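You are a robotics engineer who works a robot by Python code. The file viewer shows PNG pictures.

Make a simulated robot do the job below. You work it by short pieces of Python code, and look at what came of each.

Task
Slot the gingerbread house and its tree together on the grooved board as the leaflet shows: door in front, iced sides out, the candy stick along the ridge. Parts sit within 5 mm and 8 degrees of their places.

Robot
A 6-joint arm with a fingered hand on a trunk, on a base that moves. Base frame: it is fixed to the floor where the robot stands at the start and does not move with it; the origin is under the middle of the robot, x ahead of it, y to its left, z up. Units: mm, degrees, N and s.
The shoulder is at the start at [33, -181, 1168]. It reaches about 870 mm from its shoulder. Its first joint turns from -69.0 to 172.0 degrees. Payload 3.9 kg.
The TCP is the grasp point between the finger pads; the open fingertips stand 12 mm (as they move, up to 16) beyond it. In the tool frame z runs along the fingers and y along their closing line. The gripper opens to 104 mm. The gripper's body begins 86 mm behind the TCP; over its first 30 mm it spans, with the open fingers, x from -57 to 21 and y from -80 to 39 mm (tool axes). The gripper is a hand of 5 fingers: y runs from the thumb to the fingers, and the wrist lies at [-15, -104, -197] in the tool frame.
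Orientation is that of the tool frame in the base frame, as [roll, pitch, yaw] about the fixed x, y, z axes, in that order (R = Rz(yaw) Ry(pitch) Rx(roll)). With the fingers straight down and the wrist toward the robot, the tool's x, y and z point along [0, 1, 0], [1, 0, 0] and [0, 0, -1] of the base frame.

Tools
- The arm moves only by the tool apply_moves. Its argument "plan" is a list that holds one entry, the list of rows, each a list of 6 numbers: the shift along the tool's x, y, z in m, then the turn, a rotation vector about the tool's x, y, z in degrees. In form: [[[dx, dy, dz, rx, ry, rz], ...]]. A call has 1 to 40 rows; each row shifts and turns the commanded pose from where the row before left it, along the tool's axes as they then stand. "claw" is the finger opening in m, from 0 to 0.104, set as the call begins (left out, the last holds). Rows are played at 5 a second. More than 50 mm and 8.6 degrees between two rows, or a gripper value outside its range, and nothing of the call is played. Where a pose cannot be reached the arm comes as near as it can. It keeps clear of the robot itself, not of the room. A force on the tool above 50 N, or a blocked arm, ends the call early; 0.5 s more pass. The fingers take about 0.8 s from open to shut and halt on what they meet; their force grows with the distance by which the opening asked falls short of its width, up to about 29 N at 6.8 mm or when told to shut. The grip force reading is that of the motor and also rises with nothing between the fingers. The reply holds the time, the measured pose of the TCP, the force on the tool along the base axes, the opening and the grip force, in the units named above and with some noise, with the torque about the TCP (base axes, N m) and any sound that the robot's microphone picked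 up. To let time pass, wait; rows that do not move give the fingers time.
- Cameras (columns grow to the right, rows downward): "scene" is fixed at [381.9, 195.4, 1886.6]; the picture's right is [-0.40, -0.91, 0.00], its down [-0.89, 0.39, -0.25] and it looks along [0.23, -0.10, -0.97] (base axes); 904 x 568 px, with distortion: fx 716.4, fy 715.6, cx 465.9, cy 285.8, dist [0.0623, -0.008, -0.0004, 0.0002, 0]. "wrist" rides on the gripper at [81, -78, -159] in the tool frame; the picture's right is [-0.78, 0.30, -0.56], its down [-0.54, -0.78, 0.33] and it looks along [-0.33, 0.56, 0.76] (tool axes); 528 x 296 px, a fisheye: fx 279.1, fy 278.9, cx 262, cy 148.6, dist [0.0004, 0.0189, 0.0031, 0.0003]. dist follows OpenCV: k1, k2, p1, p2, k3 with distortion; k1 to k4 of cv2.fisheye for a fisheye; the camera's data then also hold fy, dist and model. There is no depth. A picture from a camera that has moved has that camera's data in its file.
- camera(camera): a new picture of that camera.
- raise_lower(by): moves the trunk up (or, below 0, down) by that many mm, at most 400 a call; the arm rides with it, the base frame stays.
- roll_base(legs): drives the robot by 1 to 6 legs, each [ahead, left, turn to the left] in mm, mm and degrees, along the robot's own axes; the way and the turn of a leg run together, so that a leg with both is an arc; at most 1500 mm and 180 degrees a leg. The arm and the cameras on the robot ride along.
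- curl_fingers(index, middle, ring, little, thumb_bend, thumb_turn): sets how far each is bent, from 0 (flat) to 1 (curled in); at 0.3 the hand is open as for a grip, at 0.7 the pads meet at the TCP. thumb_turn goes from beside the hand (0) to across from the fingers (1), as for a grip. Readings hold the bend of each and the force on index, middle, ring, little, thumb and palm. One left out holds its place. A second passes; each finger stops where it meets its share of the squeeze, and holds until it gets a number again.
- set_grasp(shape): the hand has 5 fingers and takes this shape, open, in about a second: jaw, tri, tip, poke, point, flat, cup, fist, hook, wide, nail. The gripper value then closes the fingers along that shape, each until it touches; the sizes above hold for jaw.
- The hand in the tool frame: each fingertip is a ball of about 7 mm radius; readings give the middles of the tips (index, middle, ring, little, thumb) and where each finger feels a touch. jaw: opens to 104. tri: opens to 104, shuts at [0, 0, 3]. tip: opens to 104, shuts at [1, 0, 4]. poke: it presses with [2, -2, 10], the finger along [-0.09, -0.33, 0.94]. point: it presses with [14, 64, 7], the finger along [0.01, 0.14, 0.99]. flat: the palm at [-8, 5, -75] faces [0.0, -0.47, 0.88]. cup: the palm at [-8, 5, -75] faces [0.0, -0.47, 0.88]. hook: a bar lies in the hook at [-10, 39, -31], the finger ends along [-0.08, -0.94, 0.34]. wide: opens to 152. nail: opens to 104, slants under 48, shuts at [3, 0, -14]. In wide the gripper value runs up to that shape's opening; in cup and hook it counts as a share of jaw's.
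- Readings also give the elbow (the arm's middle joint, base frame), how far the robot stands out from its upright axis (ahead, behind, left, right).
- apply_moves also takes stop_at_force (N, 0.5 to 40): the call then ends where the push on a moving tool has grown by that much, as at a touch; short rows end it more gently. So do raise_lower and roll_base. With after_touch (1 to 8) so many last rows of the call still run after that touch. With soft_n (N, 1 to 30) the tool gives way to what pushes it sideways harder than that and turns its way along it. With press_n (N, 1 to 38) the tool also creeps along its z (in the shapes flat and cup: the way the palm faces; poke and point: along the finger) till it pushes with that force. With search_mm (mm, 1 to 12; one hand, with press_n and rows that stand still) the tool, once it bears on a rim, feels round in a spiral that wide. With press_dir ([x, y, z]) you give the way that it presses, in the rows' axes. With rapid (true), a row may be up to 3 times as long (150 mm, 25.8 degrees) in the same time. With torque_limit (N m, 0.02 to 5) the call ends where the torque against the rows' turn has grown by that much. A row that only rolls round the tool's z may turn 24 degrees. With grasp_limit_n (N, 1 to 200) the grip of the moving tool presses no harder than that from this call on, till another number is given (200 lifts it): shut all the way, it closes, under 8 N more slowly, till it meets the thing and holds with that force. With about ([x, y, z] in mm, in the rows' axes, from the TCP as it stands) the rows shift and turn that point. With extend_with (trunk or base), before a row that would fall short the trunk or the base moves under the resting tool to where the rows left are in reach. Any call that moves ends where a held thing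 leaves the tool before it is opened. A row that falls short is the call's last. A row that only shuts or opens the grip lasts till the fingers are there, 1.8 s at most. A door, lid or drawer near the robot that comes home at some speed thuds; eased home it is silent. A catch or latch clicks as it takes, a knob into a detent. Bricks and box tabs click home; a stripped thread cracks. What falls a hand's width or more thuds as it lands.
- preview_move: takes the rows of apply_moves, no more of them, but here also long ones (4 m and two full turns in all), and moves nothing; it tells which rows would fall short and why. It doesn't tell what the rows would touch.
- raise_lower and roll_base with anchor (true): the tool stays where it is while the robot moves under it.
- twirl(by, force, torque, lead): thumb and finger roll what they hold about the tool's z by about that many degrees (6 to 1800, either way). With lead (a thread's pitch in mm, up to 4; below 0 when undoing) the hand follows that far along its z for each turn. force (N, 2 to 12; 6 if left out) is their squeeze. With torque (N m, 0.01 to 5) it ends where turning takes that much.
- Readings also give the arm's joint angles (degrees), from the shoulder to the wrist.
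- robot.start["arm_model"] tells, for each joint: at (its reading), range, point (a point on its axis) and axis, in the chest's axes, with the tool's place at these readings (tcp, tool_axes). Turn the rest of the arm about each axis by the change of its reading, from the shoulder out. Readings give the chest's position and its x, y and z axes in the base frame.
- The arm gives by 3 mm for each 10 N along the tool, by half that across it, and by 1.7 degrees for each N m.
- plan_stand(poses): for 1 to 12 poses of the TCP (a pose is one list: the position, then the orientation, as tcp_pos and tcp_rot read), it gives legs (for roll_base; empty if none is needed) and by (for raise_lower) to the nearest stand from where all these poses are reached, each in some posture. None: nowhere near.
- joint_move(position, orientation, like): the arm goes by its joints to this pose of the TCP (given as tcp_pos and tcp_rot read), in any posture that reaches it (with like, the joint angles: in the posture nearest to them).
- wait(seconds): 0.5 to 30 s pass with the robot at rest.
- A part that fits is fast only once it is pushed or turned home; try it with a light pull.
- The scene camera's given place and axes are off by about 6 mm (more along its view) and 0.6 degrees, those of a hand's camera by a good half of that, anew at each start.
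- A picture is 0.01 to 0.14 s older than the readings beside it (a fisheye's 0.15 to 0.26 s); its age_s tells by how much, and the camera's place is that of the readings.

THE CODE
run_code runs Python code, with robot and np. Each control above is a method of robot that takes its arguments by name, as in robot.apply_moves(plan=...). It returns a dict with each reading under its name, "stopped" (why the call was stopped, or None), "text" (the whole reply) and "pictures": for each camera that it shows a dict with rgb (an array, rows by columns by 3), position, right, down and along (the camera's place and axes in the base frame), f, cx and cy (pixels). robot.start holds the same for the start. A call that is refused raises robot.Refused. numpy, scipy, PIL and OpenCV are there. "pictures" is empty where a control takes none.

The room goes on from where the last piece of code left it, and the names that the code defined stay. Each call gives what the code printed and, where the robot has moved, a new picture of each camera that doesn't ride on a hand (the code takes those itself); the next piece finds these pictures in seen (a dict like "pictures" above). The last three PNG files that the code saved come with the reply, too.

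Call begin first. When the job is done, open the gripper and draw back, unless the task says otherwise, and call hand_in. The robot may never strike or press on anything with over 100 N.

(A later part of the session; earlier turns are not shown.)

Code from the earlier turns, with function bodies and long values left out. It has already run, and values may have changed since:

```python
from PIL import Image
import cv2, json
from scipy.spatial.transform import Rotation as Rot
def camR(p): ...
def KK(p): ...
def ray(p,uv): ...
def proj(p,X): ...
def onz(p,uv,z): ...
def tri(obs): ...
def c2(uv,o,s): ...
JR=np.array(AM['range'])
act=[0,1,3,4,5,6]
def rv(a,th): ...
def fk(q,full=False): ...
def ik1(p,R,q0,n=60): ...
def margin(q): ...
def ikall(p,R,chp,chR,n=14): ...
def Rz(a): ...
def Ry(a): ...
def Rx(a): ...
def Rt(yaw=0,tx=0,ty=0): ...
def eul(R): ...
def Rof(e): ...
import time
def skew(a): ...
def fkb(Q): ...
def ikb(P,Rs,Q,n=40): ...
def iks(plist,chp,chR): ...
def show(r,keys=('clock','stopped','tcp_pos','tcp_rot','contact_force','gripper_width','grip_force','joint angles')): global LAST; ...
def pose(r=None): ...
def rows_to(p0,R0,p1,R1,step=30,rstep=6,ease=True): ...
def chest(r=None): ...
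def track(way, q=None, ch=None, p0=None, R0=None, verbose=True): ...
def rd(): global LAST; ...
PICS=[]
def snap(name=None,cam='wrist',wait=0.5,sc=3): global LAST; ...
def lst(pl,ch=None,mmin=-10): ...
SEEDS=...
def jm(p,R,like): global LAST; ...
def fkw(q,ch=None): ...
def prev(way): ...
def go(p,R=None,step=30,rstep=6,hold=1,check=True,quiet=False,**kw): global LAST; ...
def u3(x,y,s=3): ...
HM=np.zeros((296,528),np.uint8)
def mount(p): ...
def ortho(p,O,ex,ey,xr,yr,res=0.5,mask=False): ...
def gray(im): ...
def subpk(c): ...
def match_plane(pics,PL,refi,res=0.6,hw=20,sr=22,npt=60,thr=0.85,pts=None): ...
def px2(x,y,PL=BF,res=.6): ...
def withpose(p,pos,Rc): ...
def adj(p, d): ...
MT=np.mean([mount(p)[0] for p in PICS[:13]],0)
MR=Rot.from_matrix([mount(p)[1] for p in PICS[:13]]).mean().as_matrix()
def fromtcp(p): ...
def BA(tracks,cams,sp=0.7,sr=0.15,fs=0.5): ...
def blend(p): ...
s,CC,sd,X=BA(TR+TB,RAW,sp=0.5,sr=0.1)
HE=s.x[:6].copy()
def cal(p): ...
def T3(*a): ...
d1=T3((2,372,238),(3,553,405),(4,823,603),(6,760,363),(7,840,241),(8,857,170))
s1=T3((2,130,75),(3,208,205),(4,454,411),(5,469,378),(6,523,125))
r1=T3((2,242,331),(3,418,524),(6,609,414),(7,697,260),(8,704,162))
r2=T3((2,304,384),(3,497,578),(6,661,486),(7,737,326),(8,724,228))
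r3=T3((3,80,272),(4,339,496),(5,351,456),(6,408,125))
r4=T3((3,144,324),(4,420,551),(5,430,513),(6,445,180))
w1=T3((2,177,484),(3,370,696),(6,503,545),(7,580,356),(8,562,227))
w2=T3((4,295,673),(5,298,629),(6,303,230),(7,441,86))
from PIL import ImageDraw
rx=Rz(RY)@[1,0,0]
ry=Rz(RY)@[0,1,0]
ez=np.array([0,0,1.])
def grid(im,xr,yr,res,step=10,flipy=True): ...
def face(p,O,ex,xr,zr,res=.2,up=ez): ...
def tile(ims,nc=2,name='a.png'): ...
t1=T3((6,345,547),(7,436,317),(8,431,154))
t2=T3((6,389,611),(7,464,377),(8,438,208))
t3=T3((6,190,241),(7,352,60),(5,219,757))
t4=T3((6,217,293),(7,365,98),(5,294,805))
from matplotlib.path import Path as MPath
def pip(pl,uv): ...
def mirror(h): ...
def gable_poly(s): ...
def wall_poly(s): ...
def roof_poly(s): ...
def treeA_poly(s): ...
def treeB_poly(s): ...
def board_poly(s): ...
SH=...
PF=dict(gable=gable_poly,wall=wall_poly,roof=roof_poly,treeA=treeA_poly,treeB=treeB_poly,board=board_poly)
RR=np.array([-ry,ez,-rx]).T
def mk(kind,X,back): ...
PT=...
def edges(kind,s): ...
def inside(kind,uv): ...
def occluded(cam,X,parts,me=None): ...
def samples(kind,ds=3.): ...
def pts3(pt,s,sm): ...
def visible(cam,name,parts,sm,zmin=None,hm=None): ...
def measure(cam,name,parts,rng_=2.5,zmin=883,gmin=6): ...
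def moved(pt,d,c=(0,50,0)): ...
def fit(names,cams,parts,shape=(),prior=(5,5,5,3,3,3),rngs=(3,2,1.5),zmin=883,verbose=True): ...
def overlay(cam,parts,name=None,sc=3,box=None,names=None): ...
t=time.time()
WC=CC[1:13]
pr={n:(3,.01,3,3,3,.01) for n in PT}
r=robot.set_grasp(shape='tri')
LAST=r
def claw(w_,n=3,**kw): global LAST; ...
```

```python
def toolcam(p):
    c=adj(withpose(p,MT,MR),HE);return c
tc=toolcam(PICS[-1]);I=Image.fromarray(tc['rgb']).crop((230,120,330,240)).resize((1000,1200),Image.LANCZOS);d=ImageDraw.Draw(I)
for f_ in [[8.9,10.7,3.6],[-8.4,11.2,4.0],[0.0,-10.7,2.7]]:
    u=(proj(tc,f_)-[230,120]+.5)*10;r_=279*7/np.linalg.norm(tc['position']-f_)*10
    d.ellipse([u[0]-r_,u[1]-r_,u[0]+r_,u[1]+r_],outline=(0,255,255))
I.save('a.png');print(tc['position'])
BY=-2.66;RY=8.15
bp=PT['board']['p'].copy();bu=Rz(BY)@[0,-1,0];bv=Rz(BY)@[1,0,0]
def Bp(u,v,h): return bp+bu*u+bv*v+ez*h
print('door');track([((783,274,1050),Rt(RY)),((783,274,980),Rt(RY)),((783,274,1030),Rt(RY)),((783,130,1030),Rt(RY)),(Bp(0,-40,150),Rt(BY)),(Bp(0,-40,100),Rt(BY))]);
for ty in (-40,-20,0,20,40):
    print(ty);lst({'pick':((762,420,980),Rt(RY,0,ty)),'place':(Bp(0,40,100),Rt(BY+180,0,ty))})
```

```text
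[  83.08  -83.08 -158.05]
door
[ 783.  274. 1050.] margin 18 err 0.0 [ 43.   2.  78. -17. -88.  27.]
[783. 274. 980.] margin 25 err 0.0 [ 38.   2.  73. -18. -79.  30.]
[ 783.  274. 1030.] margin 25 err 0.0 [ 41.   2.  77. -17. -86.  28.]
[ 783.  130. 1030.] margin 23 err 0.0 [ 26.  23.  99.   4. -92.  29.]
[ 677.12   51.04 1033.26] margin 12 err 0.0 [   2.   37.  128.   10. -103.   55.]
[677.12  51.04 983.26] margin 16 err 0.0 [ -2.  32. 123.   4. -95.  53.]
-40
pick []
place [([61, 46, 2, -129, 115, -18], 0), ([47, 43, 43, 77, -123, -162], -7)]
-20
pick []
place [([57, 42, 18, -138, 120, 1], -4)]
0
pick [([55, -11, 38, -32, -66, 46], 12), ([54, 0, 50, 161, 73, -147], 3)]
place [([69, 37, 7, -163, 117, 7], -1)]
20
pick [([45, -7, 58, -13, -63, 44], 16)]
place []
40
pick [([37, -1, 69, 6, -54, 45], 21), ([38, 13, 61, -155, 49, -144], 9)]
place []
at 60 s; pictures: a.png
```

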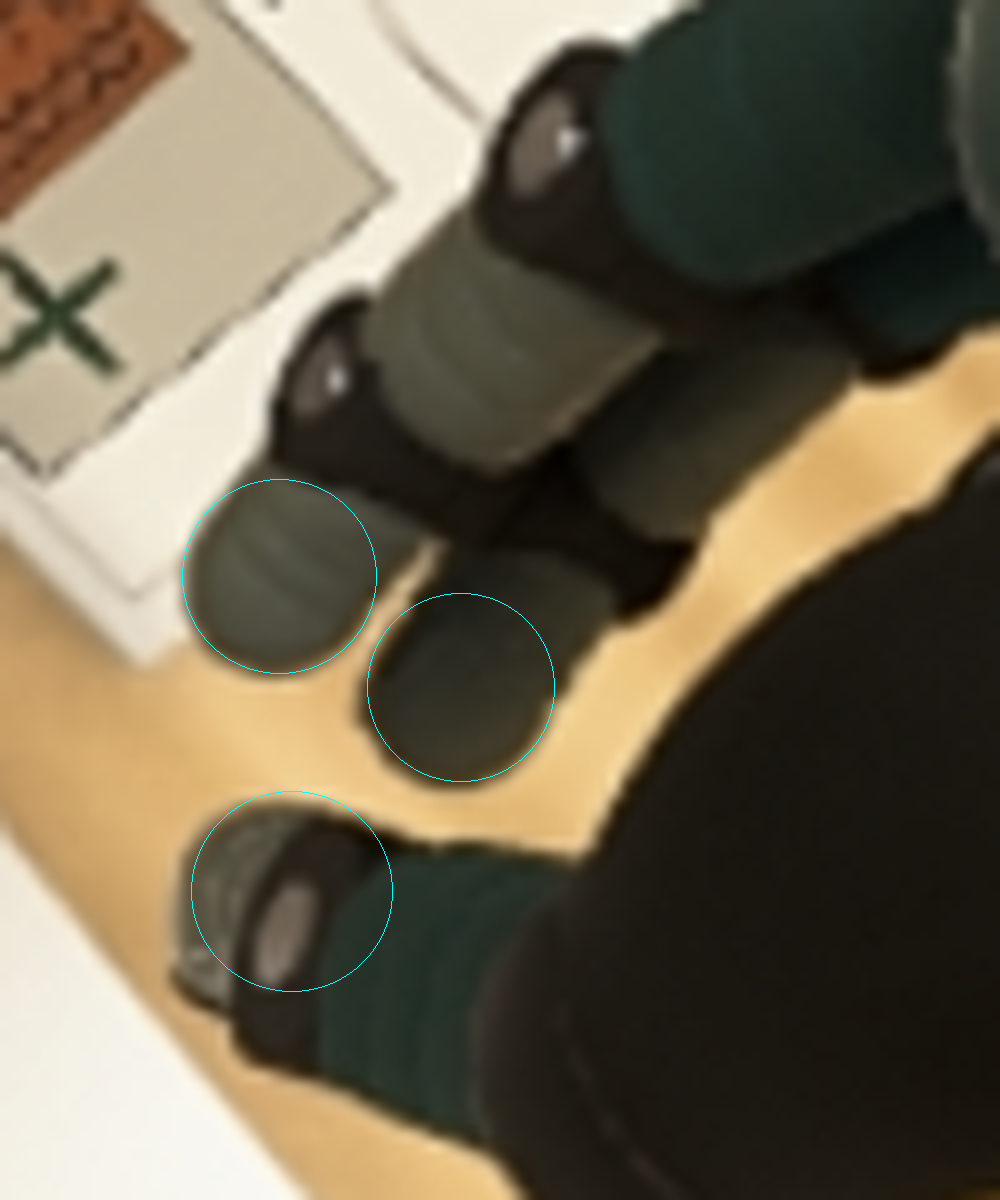

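```python
def interp(way,ds=40,da=10):
    out=[(np.array(way[0][0],float),way[0][1])]
    for (p0,R0),(p1,R1) in zip(way[:-1],way[1:]):
        p0=np.array(p0,float);p1=np.array(p1,float);w_=Rot.from_matrix(R0.T@R1).as_rotvec()
        n=max(1,int(np.ceil(max(np.linalg.norm(p1-p0)/ds,np.degrees(np.linalg.norm(w_))/da))))
        out+=[(p0+(p1-p0)*k,R0@Rot.from_rotvec(w_*k).as_matrix()) for k in np.linspace(0,1,n+1)[1:]]
    return out
def chest_of(bx,by,hd,z):
    k=np.clip((1320-z)/150,0,2)
    return np.array([bx,by,z])+Rz(hd)@[-29+23*k,-6,0],Rz(hd)@Ry(5*k)
def score_q(Q):
    M=np.minimum(Q-JR[:,0],JR[:,1]-Q)[:,act].min(1)
    M=np.minimum(M,Q[:,1]+10)
    pp,RR_,pts,axs=fkb(Q);J=np.concatenate([np.cross(axs,pp[:,None]-pts),200*axs],2)
    return np.minimum(M,np.linalg.svd(J,compute_uv=False)[:,-1]*0.6)
def search(way,stands,seeds=([20,20,0,90,0,-80,20],[10,50,0,90,60,-70,-20]),top=10):
    pts_=interp(way);ch=[chest_of(*s) for s in stands for _ in seeds];CPp=np.array([c[0] for c in ch]);CR=np.array([c[1] for c in ch]);CRT=CR.transpose(0,2,1)
    Q=np.array([q for s in stands for q in seeds],float);sc=np.full(len(Q),99.);ez_=np.full(len(Q),9999.)
    for i,(p_,R_) in enumerate(pts_):
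        Qn,e=ikb((CRT@(p_-CPp)[...,None])[...,0],CRT@R_,Q,30 if i==0 else 7)
        if i==0: Q0=Qn.copy()
        else: sc[np.abs(Qn-Q).max(1)>45]=-99
        Q=Qn;sc=np.minimum(sc,score_q(Q));sc[e>2]=-99
    o=np.argsort(-sc);seen_=set();out=[]
    for i in o:
        s=stands[i//len(seeds)]
        if s in seen_: continue
        seen_.add(s);out.append((s,sc[i]))
        if len(out)<=top: print(s,round(sc[i],1),Q0[i][act].round(),Q[i][act].round())
    return dict(out)
STANDS=[(bx,by,hd,z) for bx in (40,110,170,220) for by in (-200,-120,-40,40,120,190) for hd in (20,35,50,65,80,95) for z in (1200,1270,1335)]
def way_star(ty): return [((762,420,980),Rt(RY,0,ty)),((762,420,1040),Rt(RY,0,ty)),((740,250,1160),Rt(40,0,ty)),((740,100,1160),Rt(100,0,ty)),(Bp(0,40,180),Rt(BY+180,0,ty)),(Bp(0,40,100),Rt(BY+180,0,ty))]
t=time.time()
for ty in (0,-15):
    print(ty);search(way_star(ty),STANDS,top=8)
print(time.time()-t)
```

```text
0
(220, -120, 65, 1200) -18.6 [ 74.  -5.  30. -34. -82.  60.] [  34.   58.   96.  107. -125.  -81.]
(220, 40, 50, 1200) -23.8 [ 54. -16.  72. -39. -95.  39.] [  31.   59.  101.  111. -131.  -88.]
(170, 40, 50, 1335) -24.8 [ 50.  -9.  46. -34. -71.  52.] [  32.   39.   74.   68. -133. -120.]
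(110, 40, 50, 1335) -24.9 [ 64.  -4.  18. -32. -58.  56.] [  56.   33.   34.   37. -127. -148.]
(220, -40, 50, 1335) -25.8 [ 67. -15.  10. -42. -61.  71.] [  33.   29.   82.   66. -135. -108.]
(170, 190, 20, 1335) -28.4 [ 43. -29.  52. -40. -66.  32.] [  67.   11.   18.   13. -122. -165.]
(110, 120, 35, 1270) -28.7 [ 59. -15.  43. -31. -72.  39.] [  75.   23.   18.   19. -128. -159.]
(220, -40, 50, 1270) -29.0 [ 63. -17.  34. -39. -75.  58.] [  37.   34.   90.   81. -139.  -95.]
-15
(220, 120, 35, 1335) -20.2 [ 45. -26.  47. -54. -77.  43.] [  27.   37.   86.   79. -131. -126.]
(220, 120, 35, 1270) -22.5 [ 48. -28.  56. -54. -85.  35.] [  31.   43.   93.   93. -133. -114.]
(170, 120, 35, 1335) -25.6 [ 54. -21.  31. -49. -71.  47.] [  40.   32.   65.   62. -133. -141.]
(220, 120, 35, 1200) -26.5 [ 54. -30.  62. -55. -93.  28.] [  39.   49.   97.  107. -135. -103.]
(170, 190, 20, 1335) -26.9 [ 50. -30.  35. -53. -68.  39.] [  61.   16.   31.   30. -128. -168.]
(220, 40, 35, 1270) -27.1 [ 70. -29.  14. -49. -76.  57.] [  39.   28.   89.   81. -138. -111.]
(110, 120, 35, 1270) -28.5 [ 72. -17.  14. -42. -69.  47.] [  65.   29.   36.   41. -133. -157.]
(220, 40, 35, 1200) -29.4 [ 71. -31.  31. -49. -87.  46.] [  46.   33.   95.   97. -140.  -96.]
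5.6817779541015625
at 60 s; pictures: none, as the robot has not moved
```

```python
def way_turn(ty,y0=40): return [((765,100,1020),Rt(y0,0,ty)),((765,60,1020),Rt(100,0,ty)),(Bp(0,45,135),Rt(BY+180,0,ty)),(Bp(0,40,100),Rt(BY+180,0,ty))]
def way_star(ty): return [((762,420,980),Rt(RY,0,ty)),((762,420,1020),Rt(RY,0,ty)),((790,200,1020),Rt(RY,0,ty))]+way_turn(ty)
STANDS=[(bx,by,hd,z) for bx in (40,110,170,230) for by in (-280,-200,-120,-40,40,120,190) for hd in (20,35,50,65,80,95,110) for z in (1200,1270,1335)]
for ty in (0,-20):
    print(ty,'all');search(way_star(ty),STANDS,top=4)
    print(ty,'turn');search(way_turn(ty,80),STANDS,top=6)
```

```text
0 all
(110, 40, 50, 1335) -16.7 [ 64.  -4.  18. -32. -58.  56.] [  56.   33.   34.   37. -127. -148.]
(110, 190, 35, 1270) -20.0 [ 49. -11.  64. -26. -80.  30.] [  69.   29.   26.   20. -132. -164.]
(170, 190, 20, 1335) -20.0 [ 43. -29.  52. -40. -66.  32.] [  67.   11.   18.   13. -122. -165.]
(230, -40, 50, 1335) -22.4 [ 62. -17.  18. -42. -64.  68.] [  31.   29.   85.   69. -135. -106.]
0 turn
(230, -280, 80, 1335) -4.7 [  5.  56. 105.  50. -67.  14.] [  33.   44.   68.   76. -117.  -99.]
(170, -280, 80, 1335) -6.3 [ 10.  58.  93.  56. -65.   3.] [  56.   41.   31.   52. -116. -123.]
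(230, -280, 65, 1335) -8.5 [ 31.  20.  91.  29. -86. -12.] [  58.   20.   40.   44. -119. -116.]
(170, -200, 65, 1335) -11.7 [ 23.  39.  95.  47. -80. -11.] [  55.   29.   40.   47. -122. -123.]
(230, -40, 20, 1335) -12.7 [  37.  -13.   88.   19. -101.  -46.] [  66.  -11.   24.   18. -121. -141.]
(230, -200, 50, 1335) -13.1 [ 34.   6.  92.  24. -92. -24.] [  57.    8.   43.   36. -124. -121.]
-20 all
(170, 120, 35, 1335) -18.9 [ 60. -21.  19. -52. -71.  51.] [  39.   34.   66.   68. -131. -142.]
(170, 190, 20, 1335) -21.7 [ 54. -30.  26. -57. -68.  42.] [  61.   18.   32.   35. -128. -169.]
(110, 190, 35, 1270) -22.0 [ 57. -15.  44. -45. -80.  31.] [  63.   37.   35.   46. -134. -165.]
(230, 40, 35, 1200) -22.0 [ 74. -32.  23. -51. -88.  48.] [  42.   38.   99.  102. -134.  -98.]
-20 turn
(230, -200, 65, 1335) 7.1 [ 15.  21. 112.  13. -86. -16.] [  24.   43.   86.   85. -106. -108.]
(230, -200, 65, 1270) 5.2 [ 23.  24. 118.  17. -97. -13.] [  27.   49.   93.   94. -107.  -99.]
(170, -280, 65, 1335) 2.2 [ 33.  17.  86.  11. -78. -24.] [  57.   28.   37.   56. -109. -132.]
(230, -280, 65, 1335) 1.1 [ 28.   9.  95.   3. -82. -22.] [  39.   29.   69.   68. -111. -113.]
(170, -200, 65, 1335) 0.5 [ 19.  29. 102.  21. -80. -17.] [  36.   41.   66.   77. -112. -120.]
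(230, -40, 50, 1335) 0.3 [  5.  27. 125.  25. -85. -21.] [  20.   43.   93.   89. -113. -114.]
at 60 s; pictures: none, as the robot has not moved
```

```python
def search2(way,stands,top=6,smin=3):
    pts_=interp(way);seeds=SEEDS
    ch=[chest_of(*s) for s in stands];CPp=np.repeat([c[0] for c in ch],len(seeds),0);CRT=np.repeat([c[1].T for c in ch],len(seeds),0);si=np.repeat(np.arange(len(stands)),len(seeds))
    Q=np.tile(seeds,(len(stands),1));sc=np.full(len(Q),99.)
    for i,(p_,R_) in enumerate(pts_):
        Qn,e=ikb((CRT@(p_-CPp)[...,None])[...,0],CRT@R_,Q,30 if i==0 else 7)
        if i==0: Q0=Qn.copy()
        else: sc[np.abs(Qn-Q).max(1)>45]=-99
        Q=Qn;sc=np.minimum(sc,score_q(Q));sc[e>2]=-99
        k=sc>smin
        if i==0:
            _,u=np.unique(np.c_[si,np.round(Q/8)],axis=0,return_index=True);kk=np.zeros(len(k),bool);kk[u]=True;k&=kk
        Q,Q0,sc,CPp,CRT,si=Q[k],Q0[k],sc[k],CPp[k],CRT[k],si[k]
        if len(Q)==0: print('none past',i,'of',len(pts_));return []
    o=np.argsort(-sc);out=[]
    for i in o:
        if any(stands[si[i]]==s and np.abs(q-Q0[i]).max()<10 for s,_,q,_ in out): continue
        out.append((stands[si[i]],sc[i],Q0[i],Q[i]))
        if len(out)<=top: print(stands[si[i]],round(sc[i],1),Q0[i][act].round(),Q[i][act].round())
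    return out
ST2=[(bx,by,hd,z) for bx in (110,220) for by in (-200,-100,0,100,190) for hd in (20,40,60,80,100) for z in (1100,1220,1335)]
t=time.time()
for sg in (1,-1):
    w_=[(Bp(0,40,100),Rt(BY+180)),(Bp(0,45,135),Rt(BY+180)),((765,60,1020),Rt(sg*90)),((765,100,1020),Rt(RY))]
    print(sg);o=search2(w_,ST2,smin=0)
o=search2(w_[:2]+[((765,60,1020),Rt(120))],ST2,top=12)
print(time.time()-t)
```

```text
1
none past 14 of 20
-1
(220, -200, 80, 1220) 14.8 [-24. 100.  71. -39.  87.  55.] [  -9.  113.  107. -110.   74.  -80.]
(220, 0, 60, 1335) 6.3 [-58. 115.  77. -23.  70.  27.] [ -37.  125.  118. -129.   51.  -58.]
(220, -200, 80, 1335) 0.7 [-63. 114.  67.  -9.  70.  32.] [ -44.  130.  100. -111.   49.  -58.]
(220, -100, 60, 1220) 19.7 [-44. 126.  77. -17.  79.  37.] [-14. 100.  90. -43.  59. 104.]
(220, -100, 60, 1100) 17.8 [-21. 124.  79. -23.  92.  48.] [ 10. 101.  89. -45.  75. 115.]
(220, 100, 40, 1220) 16.5 [-44. 130.  80. -23.  83.  24.] [-21. 107.  89. -32.  66.  82.]
(220, 100, 40, 1100) 12.5 [-21. 128.  82. -28.  98.  32.] [  2. 108.  88. -35.  81.  94.]
(110, 0, 60, 1220) 11.4 [-54. 119.  49. -19.  97.  20.] [-11.  94.  64. -42.  79.  86.]
(220, -200, 60, 1100) 4.2 [-37. 142.  67.  -3.  92.  42.] [-17. 128.  85. -10.  58.  97.]
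(220, -200, 60, 1220) 3.4 [-58. 144.  64.   3.  82.  33.] [-37. 128.  87.   0.  44.  82.]
9.731648206710815
at 60 s; pictures: none, as the robot has not moved
```

```python
ST3=[(bx,by,hd,z) for bx in (150,190,230) for by in (-240,-180,-120,-60,0,60,120) for hd in (55,65,75,85,95,105) for z in (1150,1200,1250,1300)]
sd_=([-20,110,0,100,-110,70,-80],)
wturn=[((765,100,1020),Rt(RY)),((765,60,1020),Rt(-90)),(Bp(0,45,135),Rt(BY+180)),(Bp(0,40,100),Rt(BY+180))]
wstar=[((762,420,980),Rt(RY)),((762,420,1020),Rt(RY)),((790,200,1020),Rt(RY))]
wdoor=[((783,274,980),Rt(RY)),((783,274,1020),Rt(RY)),((790,200,1020),Rt(RY))]
t=time.time()
print('turn');a=search(wturn[::-1],ST3,([-30,110,0,70,-30,85,50],),top=8)
print('star');a=search((wstar+wturn)[::-1],ST3,([-30,110,0,70,-30,85,50],),top=8)
print('from door place');a=search((wdoor+wturn)[::-1],ST3,([-30,110,0,70,-30,85,50],),top=8)
print(time.time()-t)
```

```text
turn
(230, -240, 85, 1250) 15.9 [-32. 100.  69. -34.  82.  53.] [ -18.  115.  103. -110.   70.  -74.]
(190, -240, 85, 1250) 13.4 [-43. 106.  59. -23.  85.  43.] [ -13.  107.   97. -113.   73.  -84.]
(190, -180, 75, 1200) 10.5 [-35. 111.  66. -26.  88.  45.] [ -12.  121.  103. -103.   66.  -85.]
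(230, -240, 85, 1200) 9.4 [ -9.  92.  69. -50.  94.  64.] [  -2.  108.  105. -111.   83.  -83.]
(190, -180, 75, 1250) 9.2 [-48. 115.  64. -18.  82.  38.] [ -25.  125.  101. -105.   57.  -78.]
(190, -60, 65, 1300) 9.0 [-56. 116.  69. -19.  77.  29.] [ -30.  121.  110. -118.   54.  -72.]
(230, -60, 65, 1250) 8.8 [-32. 105.  82. -38.  81.  47.] [ -13.  115.  120. -116.   68.  -76.]
(150, -60, 65, 1250) 8.2 [-51. 116.  61. -20.  87.  28.] [  -9.  104.  105. -117.   68.  -95.]
star
(150, -240, 55, 1150) -99.0 [-74. 155.  17.  16. 113.  34.] [ -79.  162.    5.  -31.   58. -119.]
(150, -240, 55, 1200) -99.0 [-81. 154.  -1.  23. 117.  36.] [ -81.  162.    6.  -32.   53. -116.]
(150, -240, 55, 1250) -99.0 [-81. 156. -13.  28. 118.  36.] [ -81.  162.    8.  -33.   48. -113.]
(150, -240, 55, 1300) -99.0 [-81. 155.  13.  23.  98.  30.] [ -81.  162.   10.  -35.   43. -110.]
(150, -240, 65, 1150) -99.0 [-65. 141.  31.   8. 107.  34.] [ -81.  162.   -9.  -22.   64. -128.]
(150, -240, 65, 1200) -99.0 [-76. 142.  24.  13. 106.  32.] [ -81.  162.  -13.  -24.   60. -124.]
(150, -240, 65, 1250) -99.0 [-81. 143.  17.  19. 105.  31.] [ -81.  162.   -5.  -29.   50. -118.]
(150, -240, 65, 1300) -99.0 [-81. 143.  20.  20.  99.  28.] [ -81.  162.   -2.  -30.   45. -114.]
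from door place
(190, -240, 85, 1250) 2.4 [-43. 106.  59. -23.  85.  43.] [ -62.  145.   52.  -59.   44. -100.]
(230, -240, 85, 1200) 0.6 [ -9.  92.  69. -50.  94.  64.] [-49. 146.  63. -66.  49. -94.]
(230, -240, 85, 1250) -0.7 [-32. 100.  69. -34.  82.  53.] [-59. 148.  60. -64.  45. -92.]
(150, -240, 85, 1250) -1.0 [-58. 111.  45. -10.  91.  33.] [ -67.  142.   43.  -52.   44. -110.]
(150, -180, 75, 1150) -1.4 [-34. 114.  54. -23.  99.  41.] [ -45.  148.   59.  -59.   48. -110.]
(150, -180, 75, 1200) -1.9 [-45. 116.  54. -17.  93.  36.] [ -54.  149.   56.  -58.   44. -107.]
(150, -180, 75, 1250) -3.0 [-59. 118.  51.  -9.  89.  31.] [ -64.  150.   52.  -55.   40. -106.]
(230, -240, 85, 1300) -3.8 [-51. 107.  67. -19.  74.  42.] [-70. 149.  54. -60.  41. -92.]
10.422394275665283
at 60 s; pictures: none, as the robot has not moved
```

```python
HM2=np.zeros((296,528),np.uint8)
cv2.fillPoly(HM2,[(np.array([(488,365),(505,298),(555,245),(600,212),(670,182),(740,182),(832,255),(957,366),(1056,358),(1056,592),(770,592),(715,482),(600,532),(478,480),(478,400)])/2).astype(np.int32)],1)
CT=toolcam(PICS[-1]);CTp=CT['position'].copy();CTR=camR(CT)
def cam2tcp(c):
    R=camR(c).T@CTR;return c['position']-R@CTp,R
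def tcp2cam(c,p,R): return withpose(c,p+R@CTp,CTR@R.T)
def locate(c,names,parts=None,prior=(1.5,1.5,1.5,.3,.3,.3),rngs=(3,2,1.2),zmin=886,verbose=True):
    parts=parts or PT;x=np.zeros(6);pr=np.array(prior,float);c0=c
    for rg in rngs:
        M=[(n,measure(c,n,parts,rg,zmin)) for n in names];M=[m for m in M if m[1] is not None and len(m[1]['w'])]
        X=np.concatenate([pts3(parts[n],SH[parts[n]['kind']],m['sm'])[0] for n,m in M]);U,N,W=[np.concatenate([m[k] for n,m in M]) for k in('uv','nn','w')]
        res=lambda x:((proj(adj(c0,x),X).reshape(-1,2)-U)*N).sum(1)
        for it in range(5):
            r=res(x);J=np.array([(res(x+.01*e)-r)/.01 for e in np.eye(6)]).T
            w_=W/(1+(r/(rg*.25))**2)/0.6**2
            H=J.T@(J*w_[:,None])+np.diag(1/pr**2);x=x-np.linalg.solve(H,J.T@(w_*r)+x/pr**2)
        c=adj(c0,x)
    if verbose:
        p_,R_=cam2tcp(c);print('locate n',len(r),'med',np.median(np.abs(r)).round(2),'d',x,'tcp',p_,'vs read',p_-c['tp'],np.degrees(Rot.from_matrix(R_@c['tR'].T).as_rotvec()))
    return c
def look(names,parts=None,**kw):
    c=cal(snap());c['hm']=HM2
    return locate(c,names,parts,**kw)
def step(dp=(0,0,0),dw=(0,0,0),n=1,hold=1,quiet=False,R=None,**kw):
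    # relative move given in base axes
    global LAST
    p0,R0=pose();R0=R0 if R is None else R
    R1=Rot.from_rotvec(np.radians(dw)).as_matrix()@R0
    rows=rows_to(p0,R0,p0+np.array(dp,float),R1,max(np.linalg.norm(dp),1e-3)/n*1.0001,6,False)+[[0]*6]*hold
    LAST=robot.apply_moves(plan=[rows],**kw)
    if not quiet: show(LAST,('stopped','tcp_pos','tcp_rot','contact_force','mean force','gripper_width','grip_force'))
    return LAST
def err(c,p,R):
    p_,R_=cam2tcp(c);return np.array(p)-p_,np.degrees(Rot.from_matrix(R@R_.T).as_rotvec())
g=PT['door']['p']+[0,0,117.5];Rg=Rt(RY)
go((770,200,1050),Rg);go(g+[0,0,45],Rg)
c=look(list(PT));print(err(c,g+[0,0,45],Rg));overlay(c,PT,'a.png');
```

```text
{'clock': 62.5, 'stopped': None, 'tcp_pos': [770.4, 201.7, 1050.4], 'tcp_rot': [-179.9, -0.1, 98.2], 'contact_force': [0.2, 0.3, 0.7], 'gripper_width': 27.6, 'grip_force': 0.1, 'joint angles': [34.2, 9.9, 0.0, 93.9, -8.9, -95.2, 25.7]}
{'clock': 63.7, 'stopped': None, 'tcp_pos': [783.7, 273.8, 1029.6], 'tcp_rot': [179.8, -0.1, 97.7], 'contact_force': [0.1, 0.2, 1.0], 'gripper_width': 27.6, 'grip_force': 0.0, 'joint angles': [40.8, 1.5, 0.0, 77.7, -17.7, -85.8, 28.2]}
locate n 685 med 0.15 d [-0.55  0.37  0.25  0.07 -0.06  0.02] tcp [ 783.74  273.52 1029.36] vs read [-0.36 -0.18 -0.24] [-0.09 -0.02  0.03]
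(array([-0.4 ,  0.38, -0.86]), array([-0.15,  0.29,  0.42]))
at 64 s; pictures: scene, a.png
```

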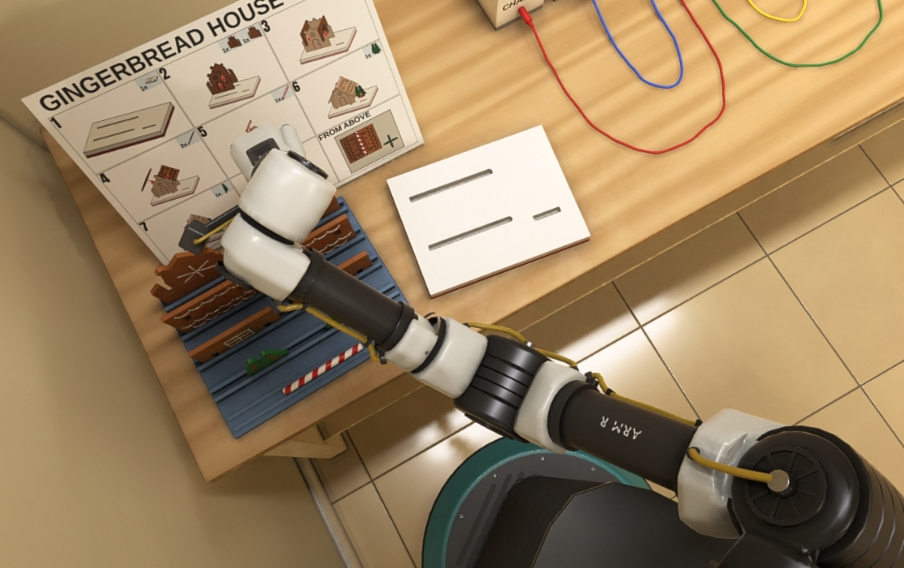

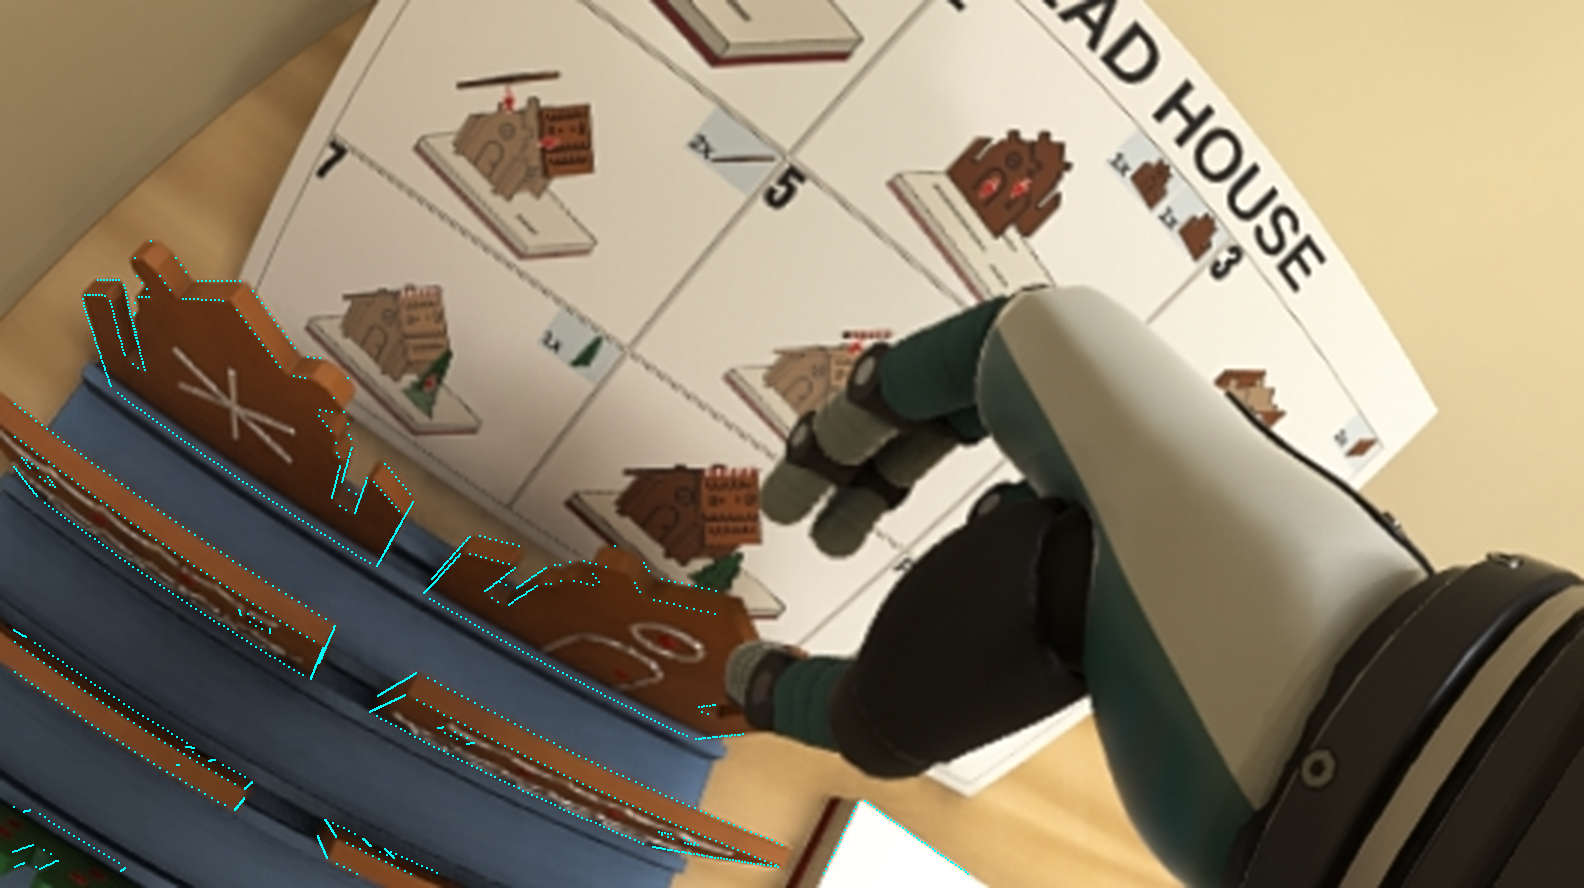

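```python
dp,dw=err(c,g,Rg)
step(dp,dw,n=5,stop_at_force=6)
c=look(list(PT));dp,dw=err(c,g,Rg);print(dp,dw)
if np.abs(dp).max()>0.6: step(dp,dw)
claw(12,n=3,grasp_limit_n=15)
claw(0,n=5,grasp_limit_n=15)
print(LAST['text'])
c=look([n for n in PT if n!='door']);fit(['door'],[c],PT,prior=(2,2,2,3,3,3));overlay(c,PT,'a.png');
```

```text
{'stopped': None, 'tcp_pos': [783.5, 273.7, 981.8], 'tcp_rot': [179.9, -0.1, 98.3], 'contact_force': [0.0, 0.1, 0.2], 'mean force': None, 'gripper_width': 27.6, 'grip_force': 0.1}
locate n 620 med 0.16 d [ 0.05  0.25  0.37  0.05 -0.01 -0.01] tcp [783.28 272.87 981.96] vs read [-0.32 -0.73  0.06] [-0.04  0.04 -0.04]
[0.06 1.03 1.54] [-0.08  0.04 -0.11]
{'stopped': None, 'tcp_pos': [783.8, 274.3, 983.3], 'tcp_rot': [179.9, -0.2, 98.3], 'contact_force': [-0.3, 0.2, -0.7], 'mean force': None, 'gripper_width': 27.6, 'grip_force': 0.1}
w 10.2 F 1.5 [0.4, 0.3, 0.0, 0.0, 0.7, 0.1] [[8.1, 9.7, 3.6], [-7.9, 9.8, 3.3], [-25.0, -5.9, -63.0], [-37.0, -6.3, -68.2], [-0.1, -10.6, 0.9]] [-0.1, -0.1, 0.8] None
w 8.6 F 15.0 [5.4, 5.3, 0.0, 0.1, 10.7, 0.1] [[7.9, 9.4, 3.1], [-8.3, 8.8, 2.8], [-25.3, -4.2, -65.2], [-36.6, -6.0, -69.8], [1.7, -7.2, 1.5]] [0.2, 0.6, 0.0] None
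clock: 71.5
tcp_pos: [783.1, 274.7, 982.5]
tcp_rot: [179.8, -0.2, 98.3]
contact_force: [0.2, 0.6, 0.0]
mean force: [-0.14, -0.02, 0.11]
moment: [0.01, -0.01, 0.0]
gripper_width: 8.6
grip_force: 15.0
shape: tri
bend: [0.69, 0.69, 1.0, 1.0, 0.67, 1.0]
finger forces: [5.4, 5.3, 0.0, 0.1, 10.7, 0.1]
fingertips: [[7.9, 9.4, 3.1], [-8.3, 8.8, 2.8], [-25.3, -4.2, -65.2], [-36.6, -6.0, -69.8], [1.7, -7.2, 1.5]]
touch: [[8.4, 5.2, 2.3], [-7.6, 4.6, 2.5], -, -, [0.0, -1.6, 0.9]]
joint angles: [37.6, 1.5, 0.0, 74.3, -17.5, -79.4, 29.9]
elbow: [420.9, 107.8, 1077.5]
joints allow a turn about the tool's z of: [70.0, -100.0]
trunk travel left (down, up): [-427.0, 30.0]
robot x, y, heading: [118.3, 102.1, 40.3]
stands out: [662.0, 304.0, 284.0, 362.0]
chest position: [102.0, 79.1, 1323.5]
chest axes: [[0.7611, 0.6487, -0.0049], [-0.6487, 0.7611, 0.0022], [0.0051, 0.0015, 1.0]]
locate n 547 med 0.15 d [ 0.33 -0.19  0.09  0.04 -0.08  0.04] tcp [783.5  274.07 983.4 ] vs read [ 0.4  -0.73  0.9 ] [-0.1   0.07 -0.05]
n 76 med 0.18
  door d [-0.01  0.82 -0.28 -0.75  0.3   0.21] sd [0.21 1.58 0.85 0.61 0.74 0.39]
at 72 s; pictures: scene, a.png
```

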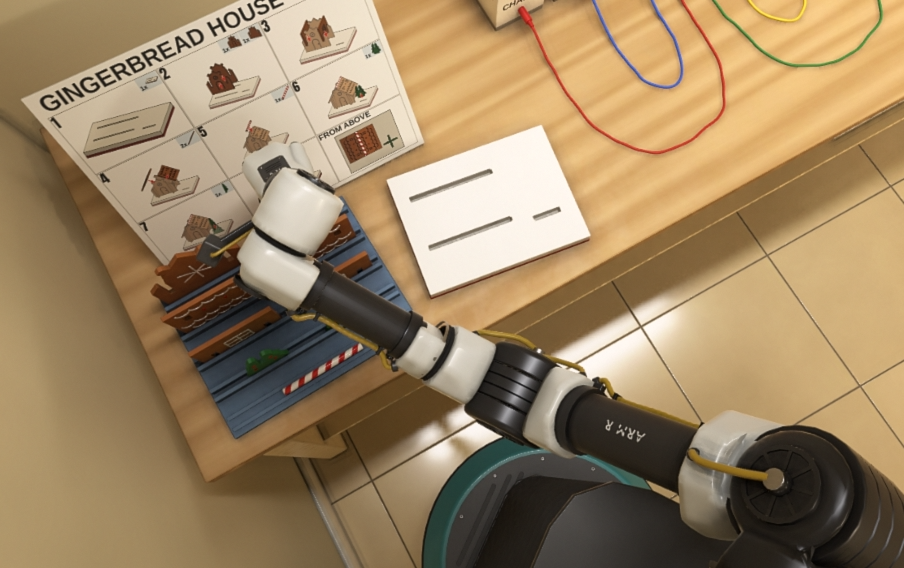

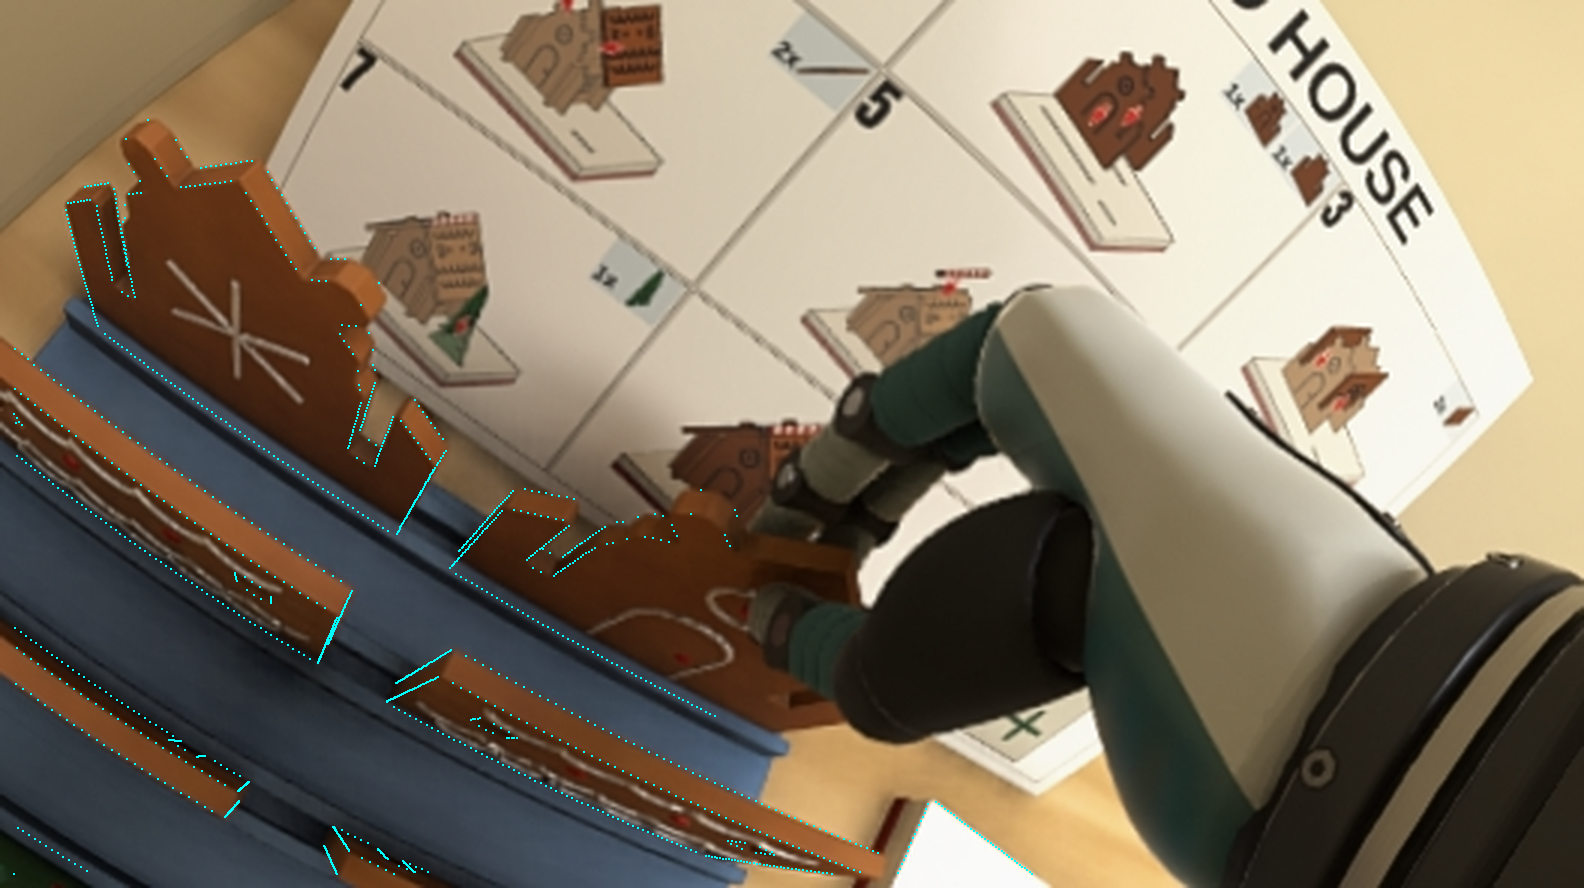

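```python
def inhand(c,n):
    p_,R_=cam2tcp(c);return R_.T@(PT[n]['p']-p_),R_.T@PT[n]['R']
def sethand(c,n,ih):
    p_,R_=cam2tcp(c);PT[n]=dict(PT[n],p=p_+R_@ih[0],R=R_@ih[1])
def tcpfor(ih,p,R):
    Rn=R@ih[1].T;return np.array(p)-Rn@ih[0],Rn
def ihp(ih): print('inhand',ih[0],'rot',np.degrees(Rot.from_matrix(ih[1]@np.array([[-1,0,0],[0,0,-1],[0,-1,0]]).T).as_rotvec()))
IH=inhand(c,'door');ihp(IH)
step((0,0,20),n=4,stop_at_force=8);step((0,0,25),n=2)
def lookheld(n,static,prior=(2,2,2,3,3,3),rngs=(4,2.5,1.5),name='a.png'):
    global IH
    c=cal(snap());c['hm']=HM2;sethand(c,n,IH)
    c=locate(c,static);sethand(c,n,IH)
    fit([n],[c],PT,prior=prior,zmin=None,rngs=rngs);IH=inhand(c,n);ihp(IH)
    if name: overlay(c,PT,name)
    return c
c=lookheld('door',[n for n in PT if n!='door'])
go(g-ry*150+[0,0,45],Rg,step=25)
go(Bp(0,-40,117.5+30),Rt(BY),step=25)
c=lookheld('door',[n for n in PT if n!='door'],name='b.png')
```

```text
inhand [ -0.53  -0.78 116.58] rot [ 0.88 -0.31 -0.19]
{'stopped': None, 'tcp_pos': [781.8, 274.5, 1003.5], 'tcp_rot': [-179.8, 0.2, 98.3], 'contact_force': [0.1, 0.1, 0.0], 'mean force': None, 'gripper_width': 6.6, 'grip_force': 15.4}
{'stopped': None, 'tcp_pos': [783.6, 274.0, 1028.6], 'tcp_rot': [-179.7, 0.2, 98.2], 'contact_force': [0.1, 0.3, -1.3], 'mean force': None, 'gripper_width': 6.5, 'grip_force': 15.5}
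locate n 615 med 0.16 d [-0.47  0.13 -0.26  0.02 -0.09  0.02] tcp [ 783.11  274.45 1028.71] vs read [-0.49  0.55  0.31] [-0.09 -0.05  0.03]
n 68 med 0.35
  door d [-0.09  1.38  0.37  0.81  1.59 -0.91] sd [0.29 1.54 0.66 0.42 0.76 0.33]
inhand [  0.38  -0.44 115.2 ] rot [ 0.07  0.62 -1.78]
{'clock': 76.4, 'stopped': None, 'tcp_pos': [805.6, 126.2, 1029.3], 'tcp_rot': [179.9, -0.3, 98.2], 'contact_force': [0.7, -0.5, -0.5], 'gripper_width': 6.6, 'grip_force': 15.1, 'joint angles': [28.2, 24.2, 0.0, 94.6, 5.4, -90.0, 28.7]}
{'clock': 78.8, 'stopped': None, 'tcp_pos': [677.4, 49.8, 1030.2], 'tcp_rot': [179.9, 0.0, 87.5], 'contact_force': [0.6, -0.9, -0.4], 'gripper_width': 8.2, 'grip_force': 15.5, 'joint angles': [1.9, 36.4, 0.0, 128.4, 8.6, -103.2, 54.5]}
locate n 580 med 0.15 d [ 0.43 -0.75  0.49  0.02  0.16  0.07] tcp [ 677.47   50.23 1030.14] vs read [ 0.07  0.33 -0.06] [0.07 0.07 0.04]
n 83 med 0.24
  door d [ 0.15  0.21  0.83 -1.44  1.49  0.62] sd [0.23 1.39 0.57 0.4  0.51 0.29]
inhand [ -0.4   -2.5  114.97] rot [ 1.49 -0.02 -3.29]
at 79 s; pictures: scene, a.png, b.png
```

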